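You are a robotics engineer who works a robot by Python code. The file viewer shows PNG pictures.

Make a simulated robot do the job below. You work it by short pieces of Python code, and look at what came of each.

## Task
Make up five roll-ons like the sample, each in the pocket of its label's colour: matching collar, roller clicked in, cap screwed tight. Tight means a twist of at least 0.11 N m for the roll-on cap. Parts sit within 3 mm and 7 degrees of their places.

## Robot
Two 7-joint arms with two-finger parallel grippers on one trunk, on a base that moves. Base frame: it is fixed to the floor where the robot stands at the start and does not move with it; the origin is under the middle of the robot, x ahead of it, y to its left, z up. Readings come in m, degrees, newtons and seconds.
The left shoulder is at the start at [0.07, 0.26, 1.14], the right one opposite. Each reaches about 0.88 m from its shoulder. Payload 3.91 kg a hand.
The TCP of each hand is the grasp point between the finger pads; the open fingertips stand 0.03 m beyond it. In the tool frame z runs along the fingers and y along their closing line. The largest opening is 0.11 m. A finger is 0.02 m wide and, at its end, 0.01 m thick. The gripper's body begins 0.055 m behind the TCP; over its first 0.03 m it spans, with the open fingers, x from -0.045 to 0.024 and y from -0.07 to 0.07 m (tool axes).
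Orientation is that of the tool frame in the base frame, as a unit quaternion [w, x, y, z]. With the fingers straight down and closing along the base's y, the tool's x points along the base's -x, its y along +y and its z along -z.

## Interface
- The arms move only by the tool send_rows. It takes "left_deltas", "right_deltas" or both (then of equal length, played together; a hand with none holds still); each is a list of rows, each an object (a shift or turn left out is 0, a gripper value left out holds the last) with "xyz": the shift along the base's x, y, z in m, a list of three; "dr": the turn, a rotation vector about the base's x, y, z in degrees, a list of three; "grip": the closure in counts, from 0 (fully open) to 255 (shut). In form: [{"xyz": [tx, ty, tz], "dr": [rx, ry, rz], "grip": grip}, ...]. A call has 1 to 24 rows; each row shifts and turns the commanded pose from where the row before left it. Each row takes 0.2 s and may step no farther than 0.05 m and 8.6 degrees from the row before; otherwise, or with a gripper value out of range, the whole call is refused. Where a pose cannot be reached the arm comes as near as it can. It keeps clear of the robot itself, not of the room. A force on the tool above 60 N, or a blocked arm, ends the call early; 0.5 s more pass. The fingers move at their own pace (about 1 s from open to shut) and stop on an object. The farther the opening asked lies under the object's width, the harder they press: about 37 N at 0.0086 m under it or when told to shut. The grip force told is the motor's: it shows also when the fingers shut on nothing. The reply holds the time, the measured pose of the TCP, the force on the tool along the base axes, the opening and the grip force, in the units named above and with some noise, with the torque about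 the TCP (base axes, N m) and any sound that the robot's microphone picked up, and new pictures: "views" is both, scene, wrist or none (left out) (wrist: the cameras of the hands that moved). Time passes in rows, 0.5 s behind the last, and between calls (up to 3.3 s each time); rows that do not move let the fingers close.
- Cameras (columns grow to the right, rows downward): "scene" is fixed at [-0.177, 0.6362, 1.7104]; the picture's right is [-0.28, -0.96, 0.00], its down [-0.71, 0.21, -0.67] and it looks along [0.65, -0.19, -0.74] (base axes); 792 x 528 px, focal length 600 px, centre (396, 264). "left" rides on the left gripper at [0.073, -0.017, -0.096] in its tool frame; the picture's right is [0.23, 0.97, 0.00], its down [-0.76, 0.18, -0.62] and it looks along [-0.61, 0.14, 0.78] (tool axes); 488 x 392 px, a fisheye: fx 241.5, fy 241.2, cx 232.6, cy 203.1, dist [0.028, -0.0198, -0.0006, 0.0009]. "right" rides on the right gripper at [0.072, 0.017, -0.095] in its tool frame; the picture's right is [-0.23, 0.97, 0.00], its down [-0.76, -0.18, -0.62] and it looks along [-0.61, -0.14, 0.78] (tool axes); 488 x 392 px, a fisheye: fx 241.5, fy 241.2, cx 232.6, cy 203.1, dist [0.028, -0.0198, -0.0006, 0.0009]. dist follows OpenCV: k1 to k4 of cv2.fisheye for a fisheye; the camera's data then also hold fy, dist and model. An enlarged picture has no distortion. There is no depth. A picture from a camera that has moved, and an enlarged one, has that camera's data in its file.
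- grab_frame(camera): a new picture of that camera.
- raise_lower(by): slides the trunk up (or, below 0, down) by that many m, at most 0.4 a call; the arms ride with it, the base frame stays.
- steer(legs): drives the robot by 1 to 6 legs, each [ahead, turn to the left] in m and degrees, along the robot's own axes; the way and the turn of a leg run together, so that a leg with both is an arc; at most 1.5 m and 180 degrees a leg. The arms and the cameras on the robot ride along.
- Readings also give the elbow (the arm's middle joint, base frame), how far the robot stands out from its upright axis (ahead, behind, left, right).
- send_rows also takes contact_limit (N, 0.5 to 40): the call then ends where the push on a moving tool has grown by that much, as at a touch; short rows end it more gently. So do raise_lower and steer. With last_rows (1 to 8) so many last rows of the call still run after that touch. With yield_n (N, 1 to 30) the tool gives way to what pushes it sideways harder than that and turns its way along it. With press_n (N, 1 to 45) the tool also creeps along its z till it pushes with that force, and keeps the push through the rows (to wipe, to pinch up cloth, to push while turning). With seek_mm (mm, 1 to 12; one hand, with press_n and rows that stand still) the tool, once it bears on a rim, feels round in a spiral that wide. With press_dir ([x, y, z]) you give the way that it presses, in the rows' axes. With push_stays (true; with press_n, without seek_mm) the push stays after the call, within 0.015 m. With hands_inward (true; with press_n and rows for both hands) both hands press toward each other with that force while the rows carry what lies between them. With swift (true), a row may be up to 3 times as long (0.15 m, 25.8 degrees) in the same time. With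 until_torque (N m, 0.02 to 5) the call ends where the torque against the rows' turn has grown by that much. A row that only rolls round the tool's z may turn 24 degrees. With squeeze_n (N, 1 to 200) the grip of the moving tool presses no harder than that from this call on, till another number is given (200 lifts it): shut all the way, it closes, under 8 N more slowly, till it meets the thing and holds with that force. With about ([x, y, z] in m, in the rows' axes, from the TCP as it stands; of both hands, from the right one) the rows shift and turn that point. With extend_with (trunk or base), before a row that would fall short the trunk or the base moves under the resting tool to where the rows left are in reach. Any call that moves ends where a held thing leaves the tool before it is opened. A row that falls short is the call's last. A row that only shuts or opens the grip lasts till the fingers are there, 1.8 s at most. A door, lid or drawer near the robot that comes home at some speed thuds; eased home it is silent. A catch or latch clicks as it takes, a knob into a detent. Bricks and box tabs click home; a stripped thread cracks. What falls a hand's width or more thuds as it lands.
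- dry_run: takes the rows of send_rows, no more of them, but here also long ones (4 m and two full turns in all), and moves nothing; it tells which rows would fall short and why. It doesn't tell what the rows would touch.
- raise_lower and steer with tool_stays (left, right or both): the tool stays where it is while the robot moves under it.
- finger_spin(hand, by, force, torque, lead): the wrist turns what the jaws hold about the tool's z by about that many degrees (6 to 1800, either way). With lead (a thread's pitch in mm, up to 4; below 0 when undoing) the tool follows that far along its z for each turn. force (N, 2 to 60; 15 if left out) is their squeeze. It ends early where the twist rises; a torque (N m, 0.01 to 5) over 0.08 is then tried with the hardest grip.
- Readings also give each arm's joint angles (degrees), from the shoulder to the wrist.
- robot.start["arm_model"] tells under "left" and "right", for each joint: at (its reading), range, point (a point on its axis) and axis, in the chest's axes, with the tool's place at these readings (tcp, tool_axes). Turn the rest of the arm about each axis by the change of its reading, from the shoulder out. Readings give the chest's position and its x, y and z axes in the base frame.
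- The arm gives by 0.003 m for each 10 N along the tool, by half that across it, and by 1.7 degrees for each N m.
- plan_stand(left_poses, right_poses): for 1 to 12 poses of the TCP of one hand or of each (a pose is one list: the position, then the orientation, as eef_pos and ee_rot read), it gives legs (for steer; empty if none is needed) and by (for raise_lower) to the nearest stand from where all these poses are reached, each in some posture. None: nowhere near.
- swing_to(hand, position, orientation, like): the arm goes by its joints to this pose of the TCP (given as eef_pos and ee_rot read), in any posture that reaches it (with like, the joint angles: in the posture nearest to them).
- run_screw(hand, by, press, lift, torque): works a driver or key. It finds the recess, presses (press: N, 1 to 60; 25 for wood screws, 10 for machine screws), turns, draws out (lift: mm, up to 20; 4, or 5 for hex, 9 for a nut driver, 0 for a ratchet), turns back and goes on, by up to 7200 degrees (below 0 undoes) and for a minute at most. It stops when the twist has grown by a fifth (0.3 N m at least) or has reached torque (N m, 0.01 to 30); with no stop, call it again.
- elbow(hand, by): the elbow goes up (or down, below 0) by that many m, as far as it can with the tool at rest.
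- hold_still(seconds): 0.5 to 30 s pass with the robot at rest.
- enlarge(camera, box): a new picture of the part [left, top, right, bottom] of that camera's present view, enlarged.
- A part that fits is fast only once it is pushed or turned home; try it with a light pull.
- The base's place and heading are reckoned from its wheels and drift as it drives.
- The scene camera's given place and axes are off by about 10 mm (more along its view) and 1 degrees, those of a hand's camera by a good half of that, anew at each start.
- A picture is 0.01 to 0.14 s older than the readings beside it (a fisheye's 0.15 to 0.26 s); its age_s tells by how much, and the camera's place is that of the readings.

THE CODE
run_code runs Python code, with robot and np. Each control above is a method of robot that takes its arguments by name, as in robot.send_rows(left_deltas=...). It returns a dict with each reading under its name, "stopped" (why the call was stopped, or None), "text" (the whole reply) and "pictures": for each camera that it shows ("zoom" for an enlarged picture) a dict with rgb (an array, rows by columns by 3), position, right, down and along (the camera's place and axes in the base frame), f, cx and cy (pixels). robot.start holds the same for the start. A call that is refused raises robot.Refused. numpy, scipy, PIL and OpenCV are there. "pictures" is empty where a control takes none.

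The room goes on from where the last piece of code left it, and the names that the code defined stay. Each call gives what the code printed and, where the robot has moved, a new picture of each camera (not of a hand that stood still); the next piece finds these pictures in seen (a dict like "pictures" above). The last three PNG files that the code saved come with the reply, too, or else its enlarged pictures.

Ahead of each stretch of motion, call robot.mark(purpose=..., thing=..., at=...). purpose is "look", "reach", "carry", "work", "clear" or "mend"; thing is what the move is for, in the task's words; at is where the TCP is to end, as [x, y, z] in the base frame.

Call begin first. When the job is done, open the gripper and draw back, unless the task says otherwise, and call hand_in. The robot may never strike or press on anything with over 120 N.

Request:
begin()

```text
The code runs in /workdir/runs/start0.
t: 0.0
left_eef_pos: [0.3899, 0.4479, 1.1563]
left_ee_rot: [0.0, 0.0, 1.0, 0.001]
left_ft_force: [-0.1, -0.3, 0.8]
left_torque: [-0.01, 0.01, -0.01]
left_opening: 0.1097
left_grip_force: 0.0
left_joint angles: [-7.7, 139.5, 18.4, 112.1, -71.9, 46.6, 131.9]
left_elbow: [0.1395, 0.5005, 1.4249]
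right_eef_pos: [0.3166, 0.023, 1.1559]
right_ee_rot: [0.0, 0.0, 1.0, 0.0]
right_ft_force: [-0.5, 0.5, -0.3]
right_torque: [0.01, -0.03, -0.02]
right_opening: 0.1099
right_grip_force: 0.0
right_joint angles: [134.5, -0.1, -79.3, 110.6, -80.0, 44.6, -150.8]
right_elbow: [0.3356, -0.2293, 1.4102]
trunk travel left (down, up): [-0.65, 0.29]
robot x, y, heading: [-0.0009, 0.0008, 0.1]
stands out: [0.444, 0.284, 0.581, 0.323]
chest position: [-0.0002, 0.002, 1.1394]
chest axes: [[1.0, 0.0, -0.0001], [0.0, 1.0, -0.0002], [0.0001, 0.0002, 1.0]]
at 0 s; pictures: scene, right, left
```

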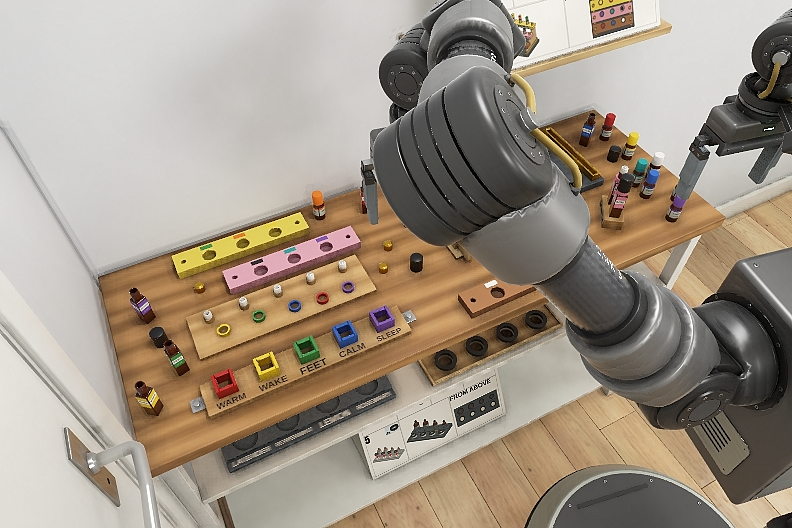

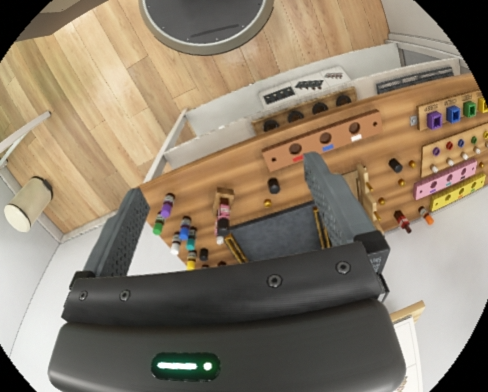

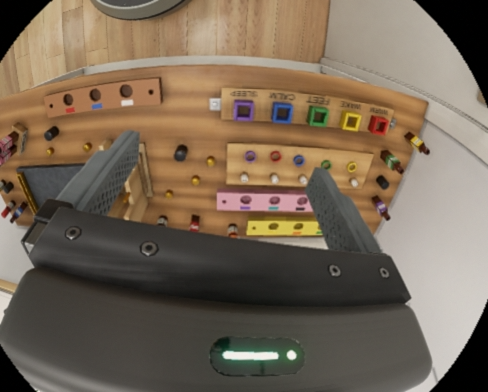

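```python
import os
print(os.getcwd())
print(robot.start.keys())
print(robot.start['text'])
print(robot.start['arm_model'])
for k,v in robot.start['pictures'].items():
    print(k,{a:b for a,b in v.items() if a!='rgb'})
r=robot.enlarge(camera='scene',box=[110,180,450,430])
print(r['text'])
r=robot.enlarge(camera='scene',box=[530,80,730,240])
r=robot.enlarge(camera='scene',box=[490,0,690,100])
```

```text
/workdir/runs/start0
dict_keys(['stopped', 'text', 't', 'left_eef_pos', 'left_ee_rot', 'left_ft_force', 'left_torque', 'left_opening', 'left_grip_force', 'left_joint angles', 'left_elbow', 'right_eef_pos', 'right_ee_rot', 'right_ft_force', 'right_torque', 'right_opening', 'right_grip_force', 'right_joint angles', 'right_elbow', 'trunk travel left (down, up)', 'robot x, y, heading', 'stands out', 'chest position', 'chest axes', 'pictures', 'arm_model'])
t: 0.0
left_eef_pos: [0.3899, 0.4479, 1.1563]
left_ee_rot: [0.0, 0.0, 1.0, 0.001]
left_ft_force: [-0.1, -0.3, 0.8]
left_torque: [-0.01, 0.01, -0.01]
left_opening: 0.1097
left_grip_force: 0.0
left_joint angles: [-7.7, 139.5, 18.4, 112.1, -71.9, 46.6, 131.9]
left_elbow: [0.1395, 0.5005, 1.4249]
right_eef_pos: [0.3166, 0.023, 1.1559]
right_ee_rot: [0.0, 0.0, 1.0, 0.0]
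right_ft_force: [-0.5, 0.5, -0.3]
right_torque: [0.01, -0.03, -0.02]
right_opening: 0.1099
right_grip_force: 0.0
right_joint angles: [134.5, -0.1, -79.3, 110.6, -80.0, 44.6, -150.8]
right_elbow: [0.3356, -0.2293, 1.4102]
trunk travel left (down, up): [-0.65, 0.29]
robot x, y, heading: [-0.0009, 0.0008, 0.1]
stands out: [0.444, 0.284, 0.581, 0.323]
chest position: [-0.0002, 0.002, 1.1394]
chest axes: [[1.0, 0.0, -0.0001], [0.0, 1.0, -0.0002], [0.0001, 0.0002, 1.0]]
{'left': {'at': [-7.73, 139.52, 18.35, 112.07, -71.86, 46.58, 131.93], 'range': [[-66.0, 170.0], [-23.0, 147.0], [-147.0, 147.0], [2.0, 144.0], [-84.0, 84.0], [-115.0, 115.0], [-172.0, 172.0]], 'point': [[0.0699, 0.1876, 0.0001], [0.0699, 0.2599, 0.0001], [0.0815, 0.3336, 0.0857], [0.1386, 0.4981, 0.2877], [0.3521, 0.4058, 0.2606], [0.3897, 0.4478, 0.2074], [0.3897, 0.4478, 0.1524]], 'axis': [[0.0, -1.0, -0.0002], [0.9909, 0.0, -0.1344], [-0.1023, -0.649, -0.7539], [0.2292, 0.7221, -0.6528], [-0.4585, -0.5115, -0.7267], [-0.7446, 0.6675, 0.0], [-0.0004, -0.0004, 1.0]], 'slides': [False, False, False, False, False, False, False], 'tcp': [0.3897, 0.4479, 0.0174], 'tool_axes': [[-1.0, -0.0008, -0.0004], [-0.0008, 1.0, 0.0004], [0.0004, 0.0004, -1.0]]}, 'right': {'at': [134.47, -0.08, -79.28, 110.61, -80.03, 44.58, -150.77], 'range': [[-66.0, 170.0], [-23.0, 147.0], [-147.0, 147.0], [2.0, 144.0], [-84.0, 84.0], [-115.0, 115.0], [-172.0, 172.0]], 'point': [[0.0699, -0.188, 0.0], [0.0699, -0.2604, 0.0], [0.1509, -0.2602, 0.0796], [0.3358, -0.2294, 0.2692], [0.2683, -0.0054, 0.2624], [0.3158, 0.0212, 0.2072], [0.3158, 0.0212, 0.1522]], 'axis': [[0.0, -1.0, -0.0002], [0.7006, 0.0001, -0.7136], [0.7136, 0.0012, 0.7006], [-0.6882, -0.1862, 0.7012], [0.6217, 0.347, 0.7022], [-0.4876, 0.8731, 0.0002], [0.0003, 0.0004, -1.0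]], 'slides': [False, False, False, False, False, False, False], 'tcp': [0.3158, 0.0213, 0.0172], 'tool_axes': [[-1.0, 0.0008, -0.0003], [0.0008, 1.0, 0.0004], [0.0003, 0.0004, -1.0]]}}
scene {'position': array([-0.177 ,  0.6362,  1.7104]), 'right': array([-0.2784, -0.9605,  0.    ]), 'down': array([-0.7112,  0.2062, -0.672 ]), 'along': array([ 0.6455, -0.1871, -0.7405]), 'f': 600.2, 'cx': 396.0, 'cy': 264.0, 'age_s': 0.097}
right {'position': array([0.2444, 0.0395, 1.2538]), 'right': array([ 2.282e-01,  9.737e-01, -8.000e-04]), 'down': array([ 0.7623, -0.1783,  0.6222]), 'along': array([ 0.6057, -0.1426, -0.7829]), 'f': 241.5, 'cx': 232.6, 'cy': 203.1, 'fy': 241.2, 'dist': array([ 0.028 , -0.0198, -0.0006,  0.0009]), 'model': 'fisheye', 'age_s': 0.214}
left {'position': array([0.3173, 0.4309, 1.2522]), 'right': array([-2.289e-01,  9.735e-01,  4.000e-04]), 'down': array([0.7606, 0.1786, 0.6242]), 'along': array([ 0.6075,  0.1432, -0.7813]), 'f': 241.5, 'cx': 232.6, 'cy': 203.1, 'fy': 241.2, 'dist': array([ 0.028 , -0.0198, -0.0006,  0.0009]), 'model': 'fisheye', 'age_s': 0.204}
2.11 times; it has an f, cx and cy of its own
at 0 s; pictures: 002_zoom.png, 003_zoom.png, 004_zoom.png
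```

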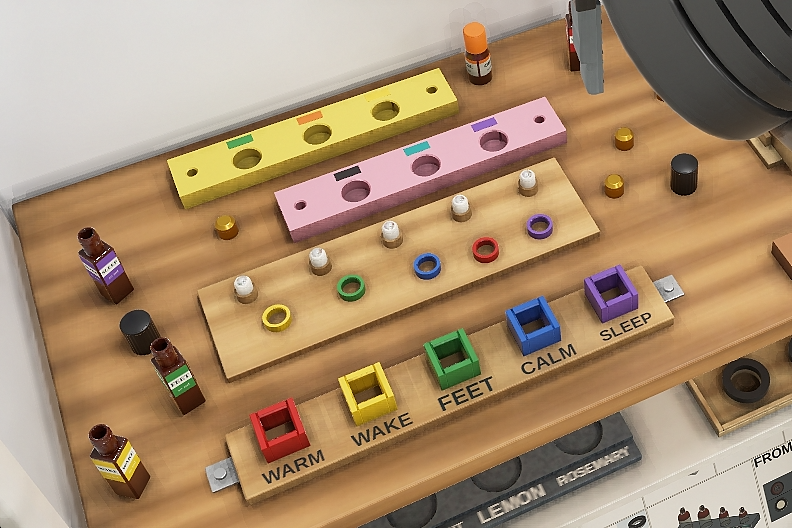

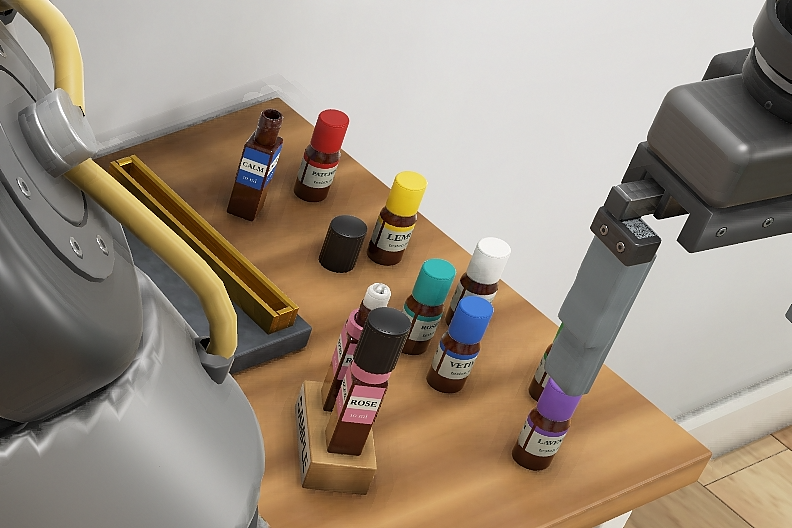

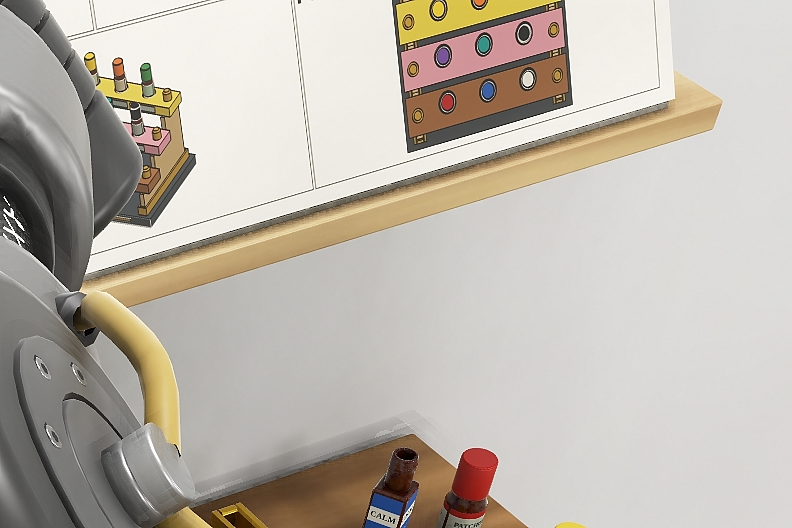

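```python
Z={}
def zoom(cam,box,name=None):
    r=robot.enlarge(camera=cam,box=[float(b) for b in box])
    p=r['pictures']['zoom']
    if name: Z[name]=p
    return p
p=zoom('scene',[570,155,690,235],'sample')
print({a:b for a,b in p.items() if a!='rgb'},p['rgb'].shape)
p=zoom('scene',[190,285,322,373],'a')
p=zoom('scene',[280,245,412,333],'b')
```

```text
{'position': array([-0.177 ,  0.6362,  1.7104]), 'right': array([-0.2784, -0.9605,  0.    ]), 'down': array([-0.7112,  0.2062, -0.672 ]), 'along': array([ 0.6455, -0.1871, -0.7405]), 'f': 3961.6, 'cx': -1148.4, 'cy': 719.4, 'age_s': 0.097} (528, 792, 3)
at 0 s; pictures: 005_zoom.png, 006_zoom.png, 007_zoom.png
```

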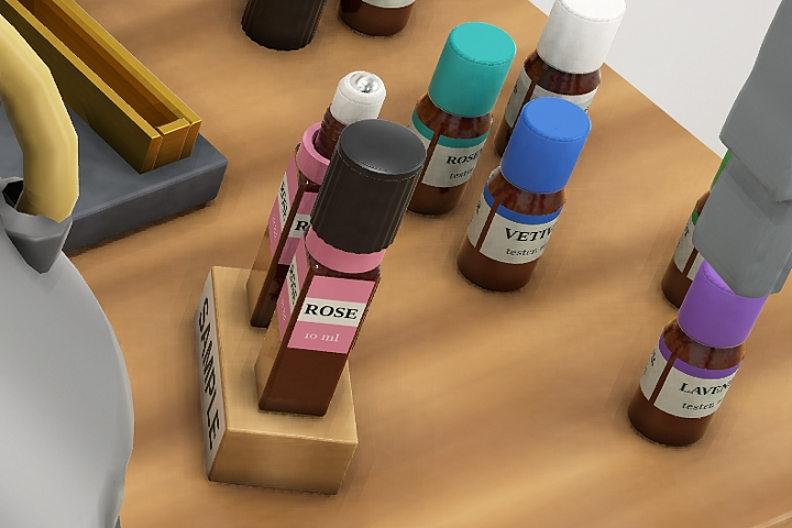

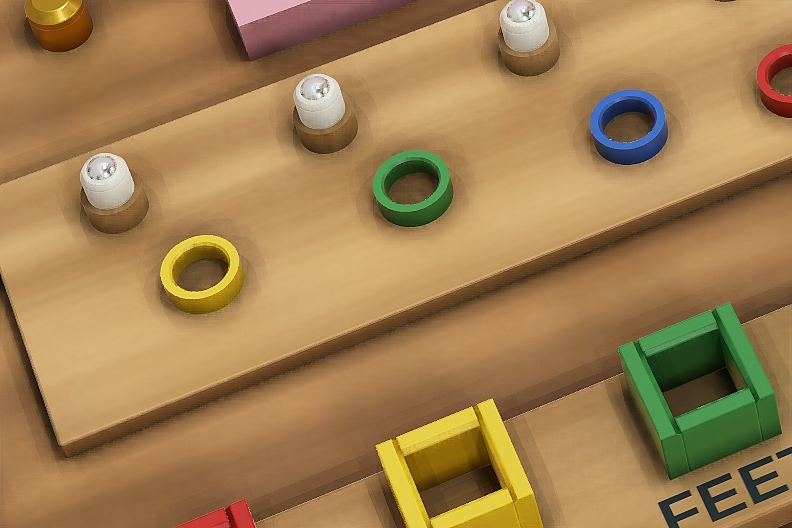

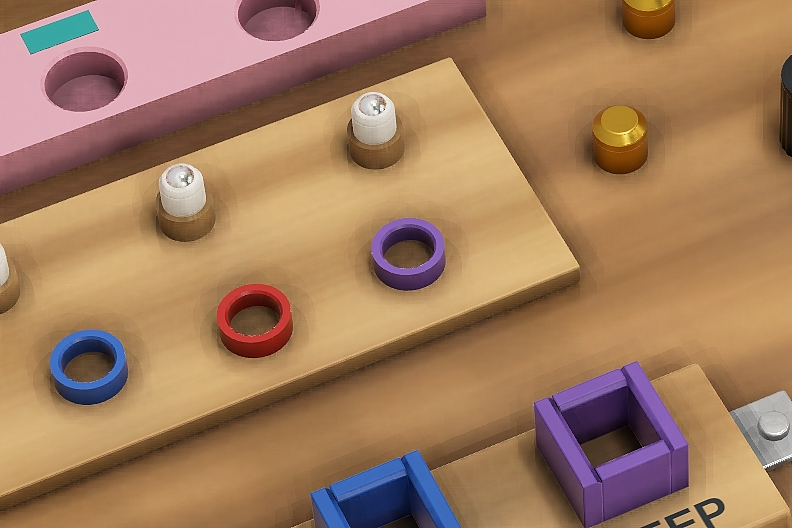

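```python
p=zoom('left',[200,70,440,250],'l1')
print({a:b for a,b in p.items() if a!='rgb'},p['rgb'].shape)
p=zoom('left',[0,80,240,260],'l2')
p=zoom('right',[130,150,310,290],'r1')
```

```text
{'position': array([0.3173, 0.4309, 1.2522]), 'right': array([-2.289e-01,  9.735e-01,  4.000e-04]), 'down': array([0.7606, 0.1786, 0.6242]), 'along': array([ 0.6075,  0.1432, -0.7813]), 'f': 326.0, 'cx': 48.7, 'cy': 342.0, 'age_s': 0.204} (488, 488, 3)
at 0 s; pictures: 008_zoom.png, 009_zoom.png, 010_zoom.png
```

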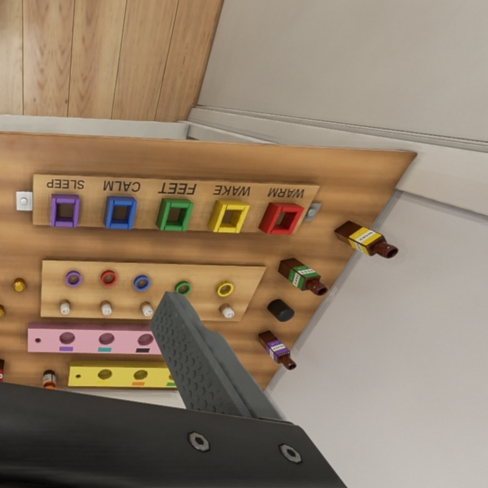

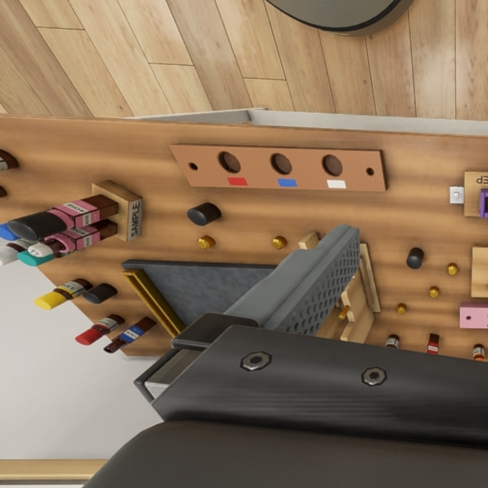

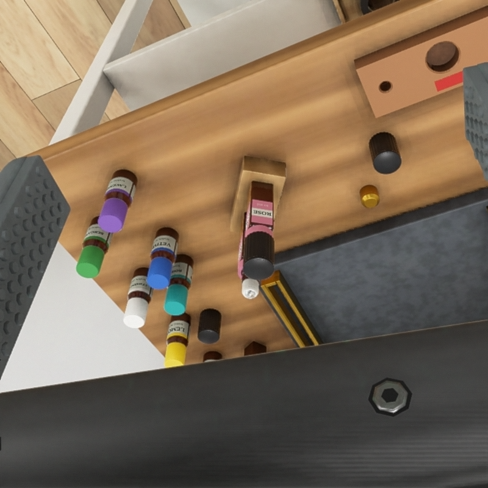

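```python
import cv2, pickle
from PIL import Image, ImageDraw
from scipy.spatial.transform import Rotation as Rot
from scipy.optimize import least_squares
np.set_printoptions(precision=4,suppress=True,linewidth=150)
def camR(p):
    R=np.stack([p['right'],p['down'],p['along']],1)
    u,s,vt=np.linalg.svd(R); return u@vt
def ray_c(p,uv):
    u,v=uv
    x=(u-p['cx'])/p['f']; y=(v-p['cy'])/p.get('fy',p['f'])
    if p.get('model')=='fisheye':
        td=np.hypot(x,y); k=p['dist']; t=td
        for i in range(20):
            t=td/(1+k[0]*t**2+k[1]*t**4+k[2]*t**6+k[3]*t**8)
        s=np.sin(t)/max(td,1e-9)
        return np.array([x*s,y*s,np.cos(t)])
    d=np.array([x,y,1.]); return d/np.linalg.norm(d)
def ray(p,uv): return np.array(p['position']),camR(p)@ray_c(p,uv)
def proj_c(p,X):
    X=np.atleast_2d(X)
    if p.get('model')=='fisheye':
        r=np.hypot(X[:,0],X[:,1]); t=np.arctan2(r,X[:,2]); k=p['dist']
        td=t*(1+k[0]*t**2+k[1]*t**4+k[2]*t**6+k[3]*t**8); s=td/np.maximum(r,1e-12)
        return np.stack([p['cx']+p['f']*X[:,0]*s,p['cy']+p['fy']*X[:,1]*s],1)
    return np.stack([p['cx']+p['f']*X[:,0]/X[:,2],p['cy']+p['f']*X[:,1]/X[:,2]],1)
def proj(p,X):
    X=np.asarray(X,float)
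    o=proj_c(p,(np.atleast_2d(X)-p['position'])@camR(p))
    return o[0] if X.ndim==1 else o
def onz(p,uv,z):
    o,d=ray(p,uv); return o+d*(z-o[2])/d[2]
def tri(obs):
    A=np.zeros((3,3)); b=np.zeros(3); rs=[ray(p,uv) for p,uv in obs]
    for o,d in rs:
        M=np.eye(3)-np.outer(d,d); A+=M; b+=M@o
    X=np.linalg.solve(A,b)
    return X,[round(float(np.linalg.norm(np.cross(X-o,d))),4) for o,d in rs]
S0=robot.start['pictures']
print(tri([(Z['b'],(407,241)),(Z['l1'],(73,279))]))
print(tri([(Z['b'],(254,307)),(Z['l1'],(108,278))]))
print(tri([(Z['a'],(201,263)),(Z['l1'],(226,289))]))
print(tri([(Z['sample'],(381,147)),(Z['r1'],(260,268))]))
print(tri([(Z['sample'],(364,83)),(Z['r1'],(251,291))]))
p=zoom('right',[330,140,450,250],'r2')
p=zoom('left',[110,135,250,250],'l3')
p=zoom('scene',[340,170,490,290],'c')
```

```text
(array([0.5139, 0.5163, 0.874 ]), [0.0127, 0.0127])
(array([0.5094, 0.5647, 0.8618]), [0.0141, 0.0141])
(array([0.5007, 0.7471, 0.8379]), [0.0161, 0.0161])
(array([ 0.5584, -0.0478,  0.9521]), [0.014, 0.014])
(array([ 0.5929, -0.0648,  0.9431]), [0.0158, 0.0158])
at 0 s; pictures: 011_zoom.png, 012_zoom.png, 013_zoom.png
```

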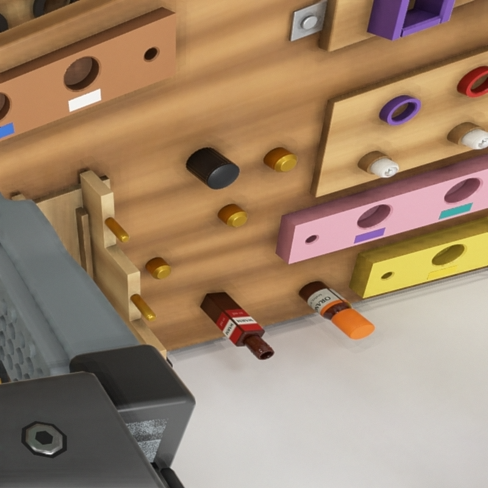

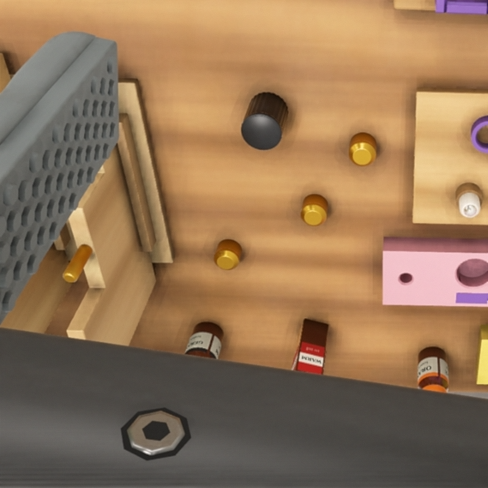

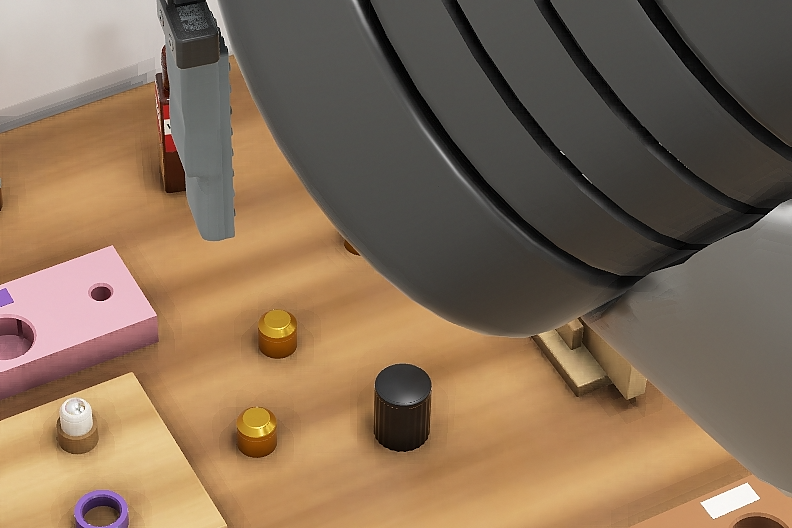

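```python
p=zoom('left',[215,80,315,190],'l4')
p=zoom('left',[300,85,435,225],'l5')
p=zoom('left',[0,75,170,175],'l6')
```

```text
at 0 s; pictures: 014_zoom.png, 015_zoom.png, 016_zoom.png
```

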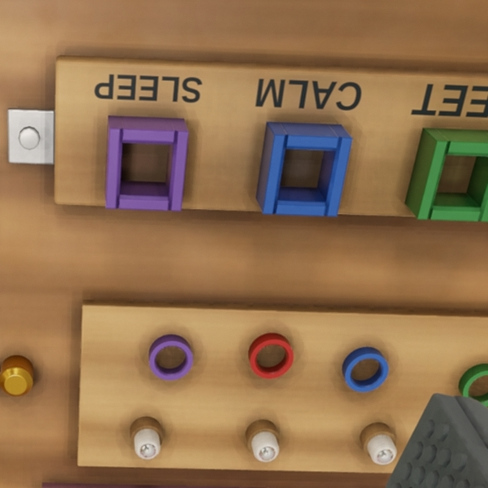

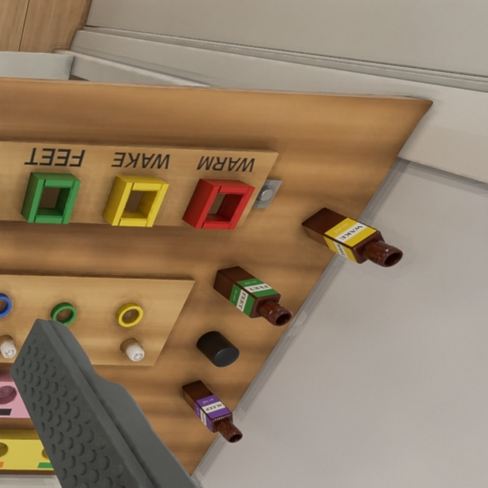

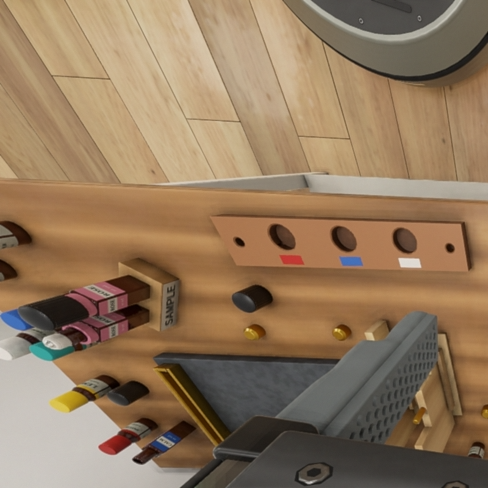

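```python
p=zoom('right',[405,90,488,205],'r3')
p=zoom('right',[255,105,390,215],'r4')
p=zoom('scene',[430,250,562,338],'d')
```

```text
at 0 s; pictures: 017_zoom.png, 018_zoom.png, 019_zoom.png
```

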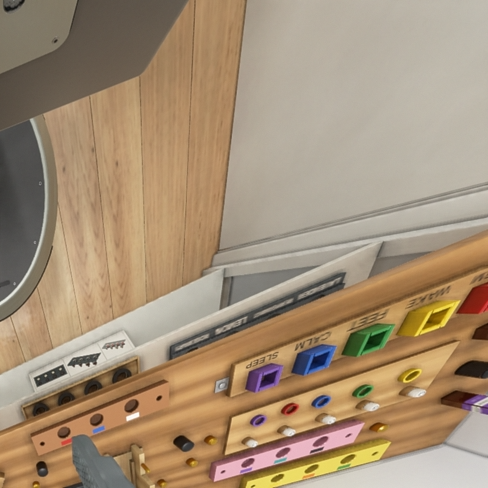

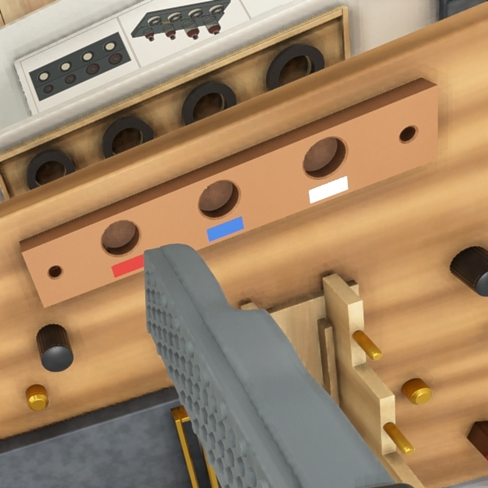

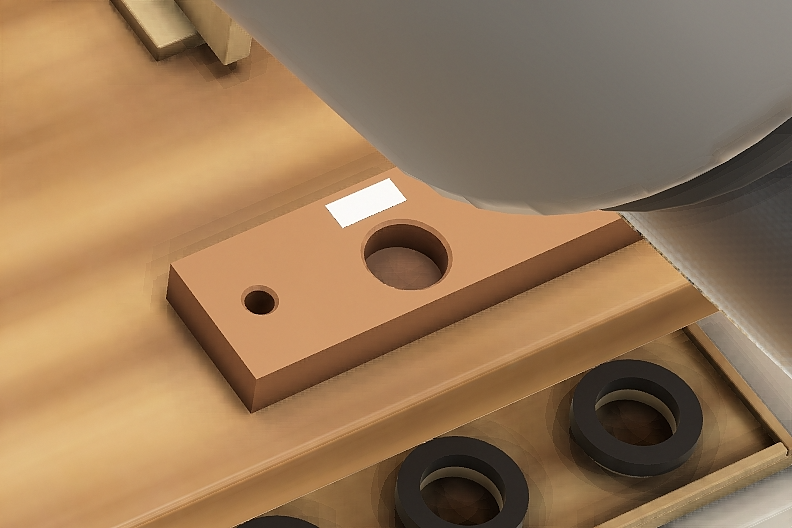

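```python
p=zoom('scene',[95,275,245,425],'e')
p=zoom('scene',[185,335,317,423],'f')
p=zoom('scene',[290,290,422,378],'g')
```

```text
at 0 s; pictures: 020_zoom.png, 021_zoom.png, 022_zoom.png
```

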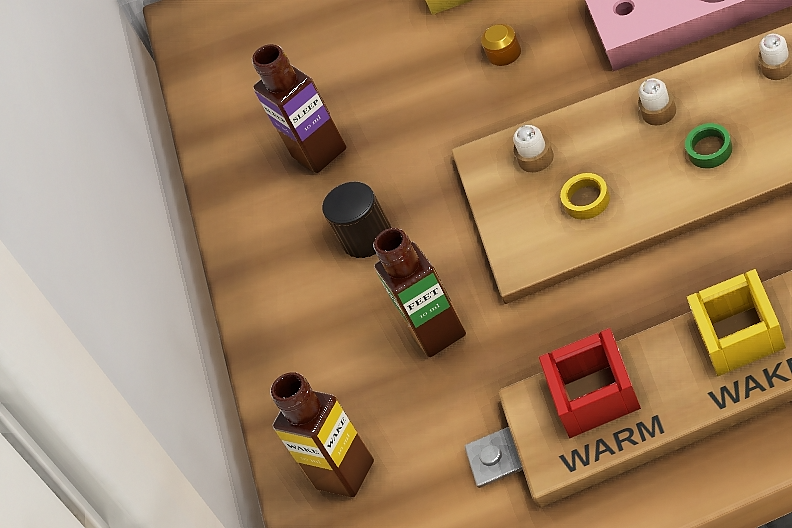

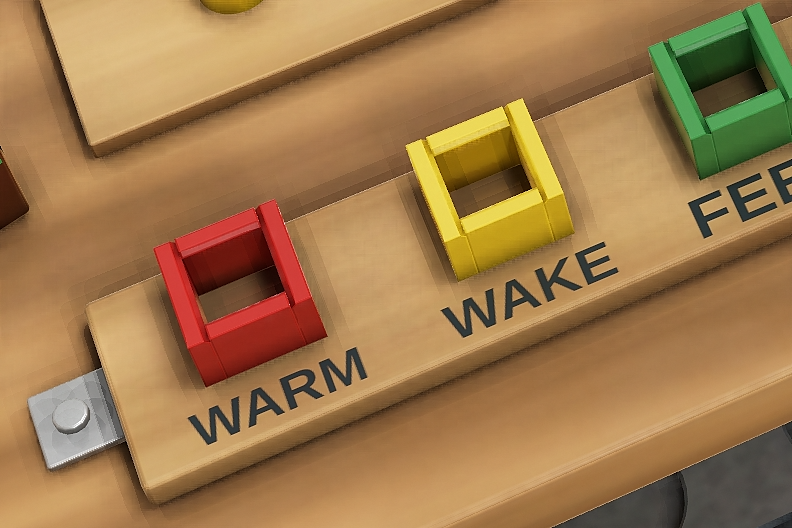

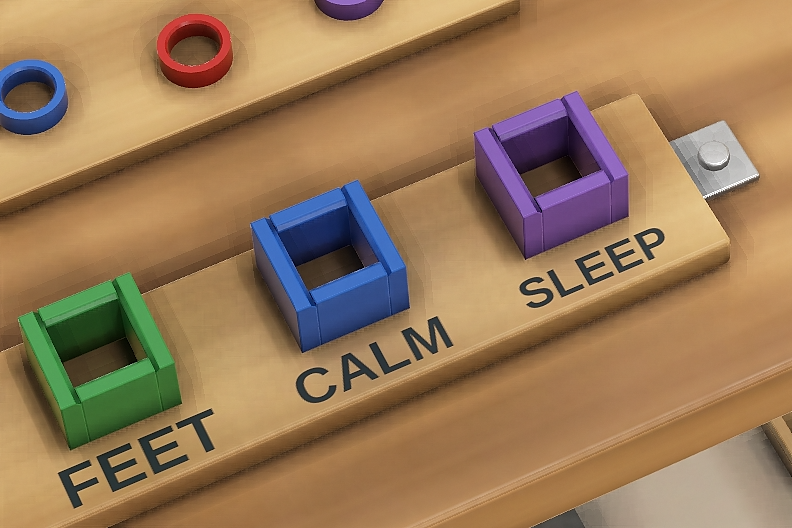

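```python
F={
'col_purple':[('b',407,241),('l4',170,358),('r2',401,110)],
'col_red':[('b',254,307),('l4',270,356),('r3',290,409)],
'col_blue':[('b',88,353),('l4',366,370),('r3',322,402)],
'col_yellow':[('a',201,263),('l5',131,315),('r3',411,375)],
'col_green':[('a',412,179),('l5',64,314),('r3',364,391)],
'rol5':[('b',374,104),('l4',147,449),('r2',389,169)],
'rol4':[('b',180,177),('l4',266,451)],
'rol3':[('a',521,12),('l4',384,455)],
'rol1':[('a',103,167),('l5',137,353)],
'boltR':[('g',714,153),('l4',28,138),('r2',310,22)],
'boltL':[('f',70,413),('l5',268,194)],
'cap_mid':[('c',402,383),('l3',262,132),('r2',225,175)],
'nut1':[('c',257,417),('l3',363,155),('r2',287,162)],
'nut2':[('c',277,320),('l3',314,216),('r2',238,219)],
'brownL':[('d',260,300),('l6',450,248),('r4',408,134)],
'brownW':[('d',366,203),('l6',410,263),('r4',328,190)],
'brownR':[('l6',239,242),('r4',55,272)],
'samp_cap':[('sample',381,147),('r1',260,268),('l6',36,317)],
'samp_rol':[('sample',364,84),('r1',251,291),('l6',51,343)],
'WAKE':[('e',288,385),('l5',393,257)],
'FEET':[('e',390,240),('l5',283,319)],
'SLEEP':[('e',266,54),('l5',236,437)],
'cap_left':[('e',348,201),('l5',226,355)],
'vet':[('sample',551,118),('r1',159,280)],
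'teal':[('sample',481,44),('r1',175,306),('l6',41,350)],
'pinkR':[('c',101,292),('l3',405,278),('r2',311,239)],
'cap_r1':[('r4',58,358),('l6',244,301),('r1',387,161)],
}
def camof(n): return 'left' if n[0]=='l' else 'right' if n[0]=='r' else 'scene'
def corr(p,c):
    q=dict(p); R=camR(p); R2=R@Rot.from_rotvec(c[3:]).as_matrix()
    q['position']=p['position']+R@c[:3]; q['right'],q['down'],q['along']=R2.T
    return q
names=list(F)
X0=np.array([tri([(Z[n],(u,v)) for n,u,v in F[k]])[0] for k in names])
def res(x):
    C={'scene':x[:6],'left':x[6:12],'right':x[12:18]}; X=x[18:].reshape(-1,3); r=[]
    cache={n:corr(Z[n],C[camof(n)]) for n in Z}
    for k,P in zip(names,X):
        for n,u,v in F[k]:
            r+=list((proj(cache[n],P)-(u,v))/1.5)
    r+=list(x[:6]/np.array([.007,.007,.012,.012,.012,.012]))
    r+=list(x[6:12]/np.array([.004,.004,.006,.007,.007,.007]))
    r+=list(x[12:18]/np.array([.004,.004,.006,.007,.007,.007]))
    D=dict(zip(names,X))
    for grp in (['col_purple','col_red','col_blue','col_yellow','col_green'],['rol1','rol3','rol4','rol5'],['boltR','boltL'],['cap_mid','cap_left','cap_r1'],['brownL','brownR','brownW'],['WAKE','FEET','SLEEP'],['nut1','nut2'],['vet','teal']):
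        zs=np.array([D[g][2] for g in grp]); r+=list((zs-zs.mean())/0.0003)
    return np.array(r)
sol=least_squares(res,np.r_[np.zeros(18),X0.ravel()],loss='soft_l1',x_scale=0.01)
x=sol.x; print(sol.cost)
print(x[:6],x[6:12],x[12:18],sep='\n')
CAL={'scene':x[:6].copy(),'left':x[6:12].copy(),'right':x[12:18].copy()}
P0=dict(zip(names,x[18:].reshape(-1,3)))
for k in names:
    print(k,P0[k],[np.round(proj(corr(Z[n],CAL[camof(n)]),P0[k])-(u,v),1).tolist() for n,u,v in F[k]])
```

```text
21.470453385090252
[-0.006   0.0048  0.0124 -0.024   0.0019 -0.0055]
[-0.002   0.0046  0.0018 -0.0003  0.0136  0.0075]
[-0.0012 -0.0027 -0.0083  0.0005  0.0143 -0.002 ]
col_purple [0.5402 0.5269 0.8091] [[0.8, 1.1], [-0.0, 2.2], [1.6, 1.4]]
col_red [0.5275 0.5788 0.8091] [[0.5, 0.9], [0.1, 2.8], [0.7, 0.6]]
col_blue [0.5236 0.6317 0.8092] [[0.1, 1.3], [-0.7, 2.4], [0.1, -0.1]]
col_yellow [0.5032 0.7634 0.8091] [[-0.0, 0.3], [-0.5, 0.5], [0.1, 0.3]]
col_green [0.5171 0.6988 0.8091] [[0.3, 0.0], [0.6, 0.8], [0.4, -0.1]]
rol5 [0.5888 0.5264 0.8216] [[-0.7, 0.2], [-0.6, -1.1], [-0.6, 0.7]]
rol4 [0.5757 0.5919 0.8216] [[0.0, -0.4], [0.3, -0.4]]
rol3 [0.5628 0.657  0.8216] [[-0.1, -1.0], [0.5, -1.7]]
rol1 [0.537  0.7865 0.8216] [[0.2, 0.2], [0.4, 1.6]]
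boltR [0.4492 0.4331 0.798 ] [[-0.1, -1.0], [0.9, -0.9], [-1.0, -0.6]]
boltL [0.3726 0.8216 0.798 ] [[-0.1, -0.1], [-0.3, -0.5]]
cap_mid [0.5604 0.3854 0.8248] [[-0.4, -0.1], [0.1, -0.7], [-0.6, 0.4]]
nut1 [0.5715 0.449  0.8091] [[-0.8, 0.6], [-1.3, -0.6], [0.1, 1.2]]
nut2 [0.6262 0.4245 0.809 ] [[-0.4, -0.3], [-0.9, -0.8], [0.6, 0.2]]
brownL [0.442  0.3106 0.8103] [[-0.2, -0.6], [-0.2, -0.4], [-0.2, -1.1]]
brownW [0.4692 0.2645 0.8103] [[-0.4, -0.7], [-0.1, -0.7], [-0.6, -1.7]]
brownR [0.4911 0.0766 0.8103] [[0.4, 0.2], [-0.4, -0.2]]
samp_cap [ 0.5659 -0.0472  0.922 ] [[0.5, -0.2], [0.6, -1.0], [0.4, 0.6]]
samp_rol [ 0.6013 -0.0646  0.9134] [[-0.2, 0.3], [-0.2, 0.9], [-0.2, -0.1]]
WAKE [0.3834 0.8884 0.8754] [[0.3, 0.2], [0.4, 0.8]]
FEET [0.4492 0.843  0.8754] [[-0.2, -0.5], [0.1, -0.9]]
SLEEP [0.5777 0.8978 0.8755] [[-0.3, 0.2], [-0.7, -0.3]]
cap_left [0.5163 0.8743 0.8248] [[0.4, -0.0], [0.9, 0.7]]
vet [ 0.6211 -0.1609  0.8615] [[0.3, 0.1], [0.8, 0.6]]
teal [ 0.6598 -0.1588  0.8615] [[0.3, 0.5], [0.2, 0.7], [0.2, 1.6]]
pinkR [0.6642 0.4983 0.8108] [[-0.3, -1.2], [0.1, -1.1], [-0.3, -1.0]]
cap_r1 [0.5576 0.0693 0.8248] [[-0.4, -0.7], [-0.3, 0.8], [0.6, 0.2]]
at 0 s; pictures: none, as the robot has not moved
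```

```python
def cz(n): return corr(Z[n],CAL[camof(n)])
SC=corr(S0['scene'],CAL['scene']); LC=corr(S0['left'],CAL['left']); RC=corr(S0['right'],CAL['right'])
def ortho(p,z,xr,yr,res=0.001,grid=0.1):
    xs=np.arange(xr[1],xr[0],-res); ys=np.arange(yr[1],yr[0],-res)
    XX,YY=np.meshgrid(xs,ys,indexing='ij')
    uv=proj(p,np.stack([XX.ravel(),YY.ravel(),np.full(XX.size,z)],1)).astype(np.float32).reshape(XX.shape+(2,))
    im=cv2.remap(np.ascontiguousarray(p['rgb']),uv[...,0]-0.0,uv[...,1]-0.0,cv2.INTER_CUBIC)
    if grid:
        for gx in np.arange(np.ceil(xr[0]/grid),xr[1]/grid)*grid:
            r=int(round((xr[1]-gx)/res)); cv2.line(im,(0,r),(im.shape[1],r),(0,255,255),1); cv2.putText(im,'%.2f'%gx,(2,r-2),0,0.4,(255,0,0),1)
        for gy in np.arange(np.ceil(yr[0]/grid),yr[1]/grid)*grid:
            c=int(round((yr[1]-gy)/res)); cv2.line(im,(c,0),(c,im.shape[0]),(0,255,255),1); cv2.putText(im,'%.2f'%gy,(c+2,12),0,0.4,(255,0,0),1)
    return im
def save(im,n): Image.fromarray(im).save(n)
save(ortho(SC,0.793,(0.25,0.95),(-0.35,1.05)),'o1.png')
save(np.vstack([ortho(LC,0.793,(0.25,0.95),(-0.35,1.05),0.0013),ortho(RC,0.793,(0.25,0.95),(-0.35,1.05),0.0013)]),'o2.png')
save(np.hstack([ortho(SC,0.0,(-0.5,1.0),(-0.6,1.2),0.003,0.2),ortho(RC,0.0,(-0.5,1.0),(-0.6,1.2),0.003,0.2)]),'o3.png')
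```

```text
at 0 s; pictures: o1.png, o2.png, o3.png
```

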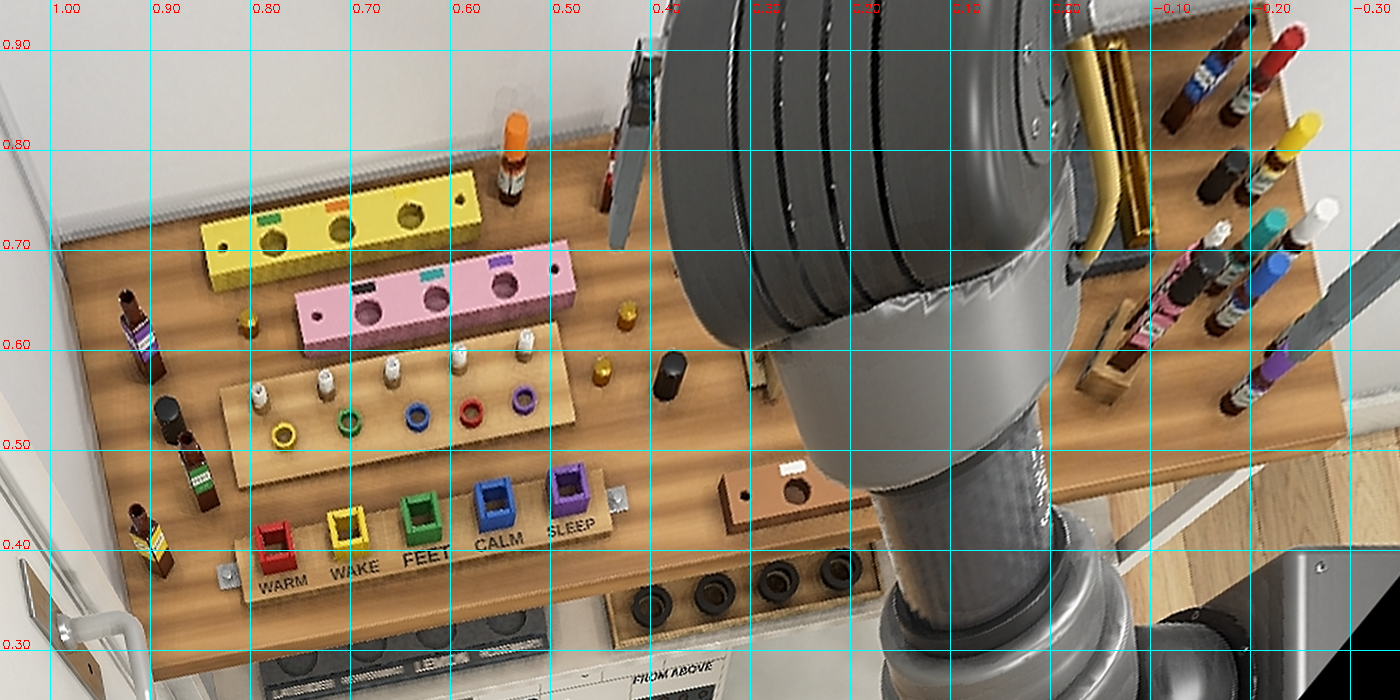

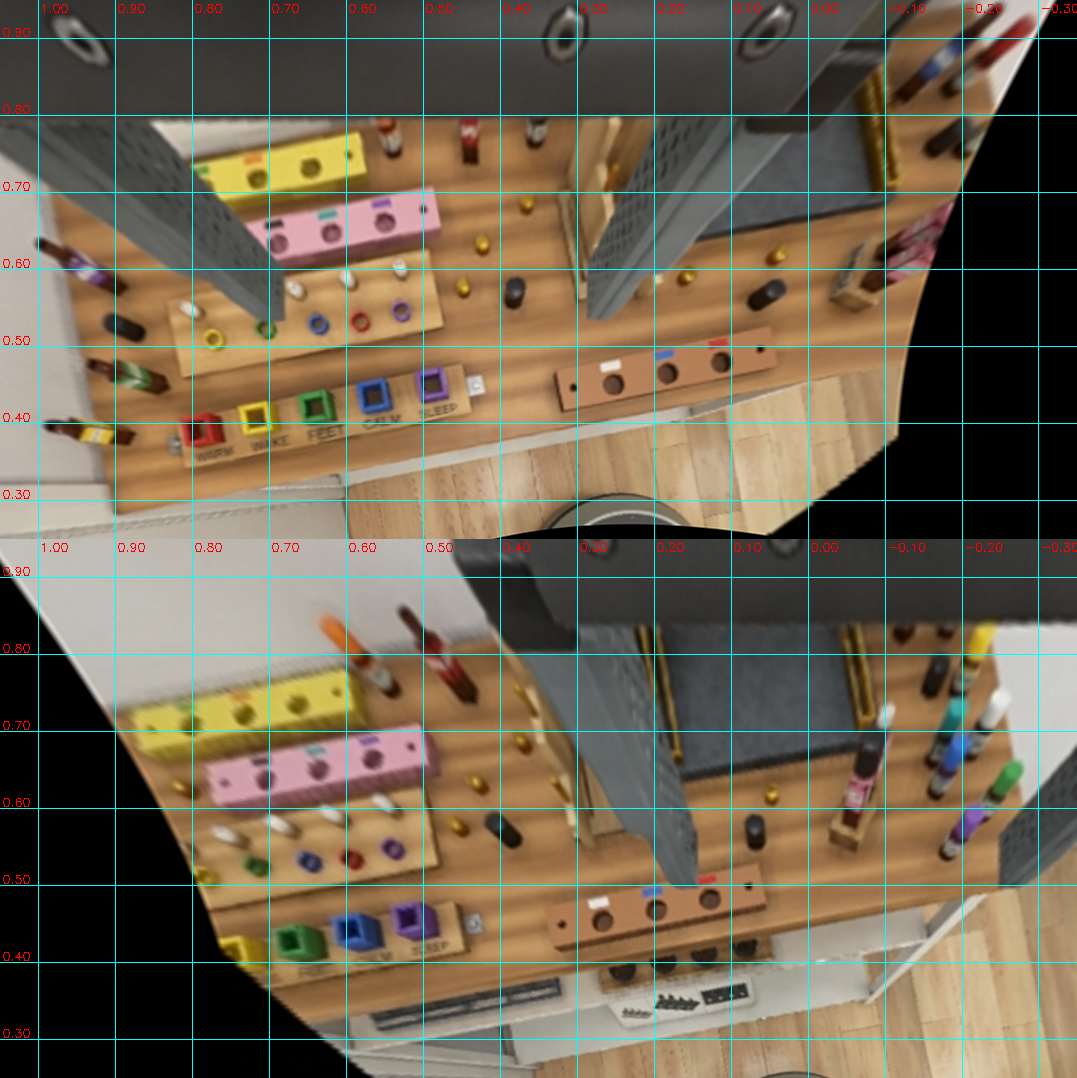

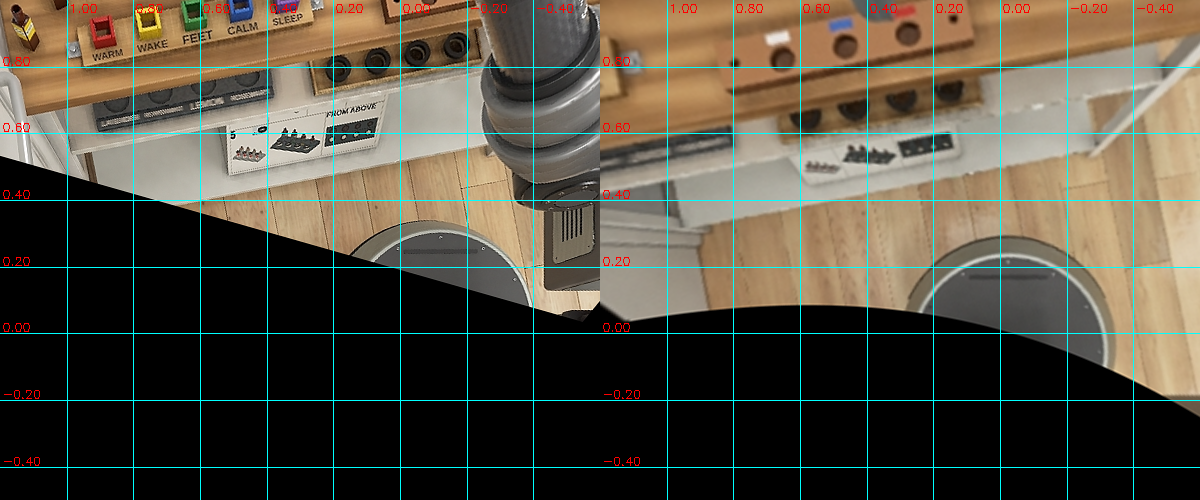

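```python
p=zoom('scene',[0,230,330,528],'w1')
p=zoom('scene',[640,10,792,220],'grip')
p=zoom('left',[300,0,488,200],'l7')
print(robot.dry_run(left_deltas=[{'xyz':[0.0,-0.1,-0.05]}]))
```

```text
{'stopped': None, 'text': 'every row is in reach', 'every row is in reach': '', 'pictures': {}}
at 0 s; pictures: scene, 023_zoom.png, 024_zoom.png, 025_zoom.png
```

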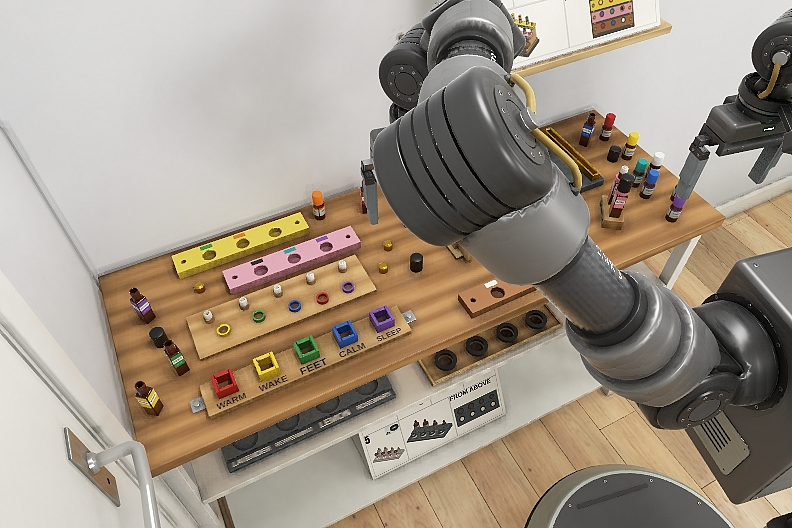

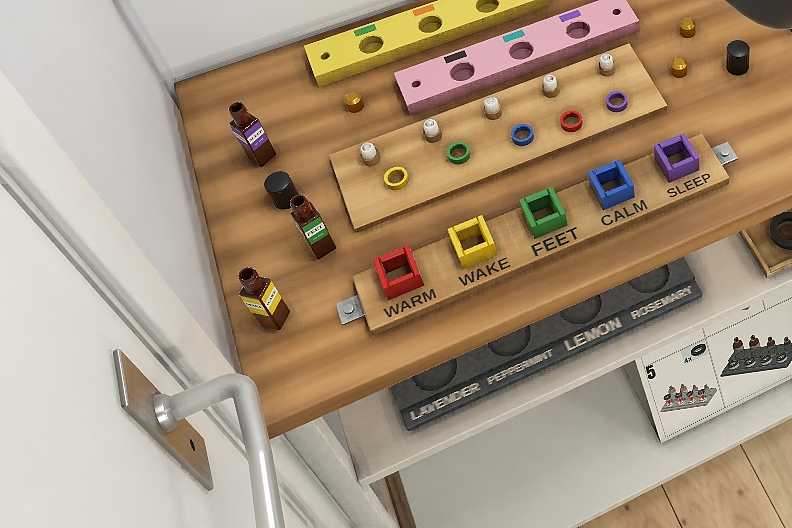

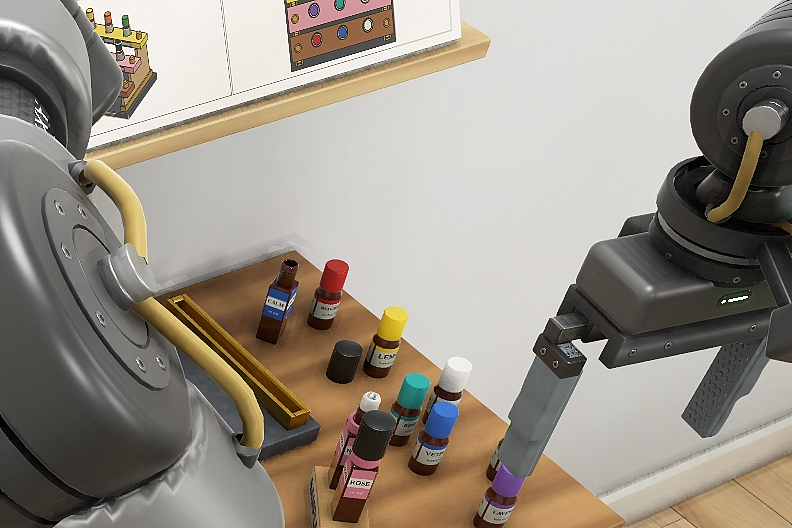

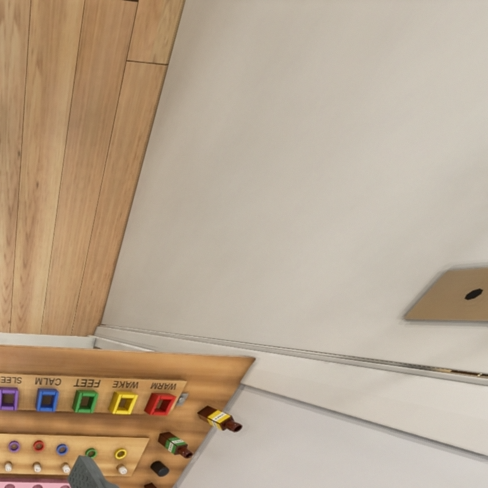

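```python
A=np.arctan2(P0['boltR'][0]-P0['boltL'][0],P0['boltL'][1]-P0['boltR'][1]); print(np.degrees(A))
def Rz(a): return Rot.from_rotvec([0,0,a]).as_matrix()
def tob(X): return np.asarray(X)@Rz(A)
def frb(U): return Rz(A)@np.asarray(U,float)
X,e=tri([(cz('w1'),(192,444)),(cz('l7'),(474,294))]); print('keyhole',X,tob(X),e)
X,e=tri([(cz('w1'),(213,489)),(cz('l7'),(403,319))]); print('plate corner',X,tob(X),e)
print('table FL',tob(onz(cz('l5'),(433,100),0.793)),'BL',tob(onz(cz('w1'),(174,83),0.793)), tob(onz(cz('grip'),(297,250),0.793)))
print('door floor',tob(onz(cz('l7'),(101,325),0.0)),tob(onz(cz('l7'),(185,0),0.0)))
def onv(p,uv,v):
    o,d=ray(p,uv); o=tob(o); d=tob(d); return o+d*(v-o[1])/d[1]
for v in (0.83,0.84,0.85):
    print(v,'frame edge',onv(cz('l7'),(243,388),v),onv(cz('l7'),(487,461),v),'scene',onv(cz('w1'),(0,72),v),onv(cz('w1'),(200,305),v))
    print('  corner',onv(cz('w1'),(135,0),v),onv(cz('w1'),(172,80),v))
for k in P0: print(k,tob(P0[k]))
p=zoom('scene',[115,365,205,425],'bw')
p=zoom('left',[395,122,440,167],'lbw')
p=zoom('scene',[120,320,210,380],'bf')
```

```text
11.155035610049993
keyhole [0.1993 0.9017 0.9564] [0.37   0.8461 0.9564] [0.0005, 0.0005]
plate corner [0.2039 0.9168 0.9008] [0.3774 0.86   0.9008] [0.0164, 0.0164]
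table FL [0.4504 0.8316 0.793 ] BL [0.884  0.8334 0.793 ] [ 0.8864 -0.3962  0.793 ]
door floor [0.4404 0.8464 0.    ] [-0.2448  0.8437  0.    ]
0.83 frame edge [0.498  0.83   0.8074] [0.4944 0.83   1.0742] scene [0.4661 0.83   1.2506] [0.5054 0.83   0.9183]
  corner [0.907  0.83   0.9013] [0.8645 0.83   0.8172]
0.84 frame edge [0.5001 0.84   0.7979] [0.4964 0.84   1.0703] scene [0.4964 0.84   1.224 ] [0.538 0.84  0.872]
  corner [0.9634 0.84   0.854 ] [0.9184 0.84   0.7649]
0.85 frame edge [0.5022 0.85   0.7885] [0.4984 0.85   1.0665] scene [0.5267 0.85   1.1975] [0.5706 0.85   0.8257]
  corner [1.0198 0.85   0.8068] [0.9723 0.85   0.7126]
col_purple [0.6319 0.4125 0.8091]
col_red [0.6295 0.4658 0.8091]
col_blue [0.6359 0.5184 0.8092]
col_yellow [0.6414 0.6516 0.8091]
col_green [0.6425 0.5856 0.8091]
rol5 [0.6795 0.4025 0.8216]
rol4 [0.6793 0.4693 0.8216]
rol3 [0.6792 0.5357 0.8216]
rol1 [0.679  0.6678 0.8216]
boltR [0.5245 0.3381 0.798 ]
boltL [0.5245 0.734  0.798 ]
cap_mid [0.6243 0.2697 0.8248]
nut1 [0.6475 0.33   0.8091]
nut2 [0.6965 0.2953 0.809 ]
brownL [0.4937 0.2192 0.8103]
brownW [0.5115 0.1687 0.8103]
brownR [ 0.4966 -0.0199  0.8103]
samp_cap [ 0.5461 -0.1558  0.922 ]
samp_rol [ 0.5774 -0.1797  0.9134]
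WAKE [0.5481 0.7975 0.8754]
FEET [0.6038 0.7401 0.8754]
SLEEP [0.7405 0.7691 0.8755]
cap_left [0.6757 0.7579 0.8248]
vet [ 0.5782 -0.278   0.8615]
teal [ 0.6166 -0.2835  0.8615]
pinkR [0.7481 0.3604 0.8108]
cap_r1 [ 0.5605 -0.0399  0.8248]
at 0 s; pictures: 028_zoom.png, 029_zoom.png, 030_zoom.png
```

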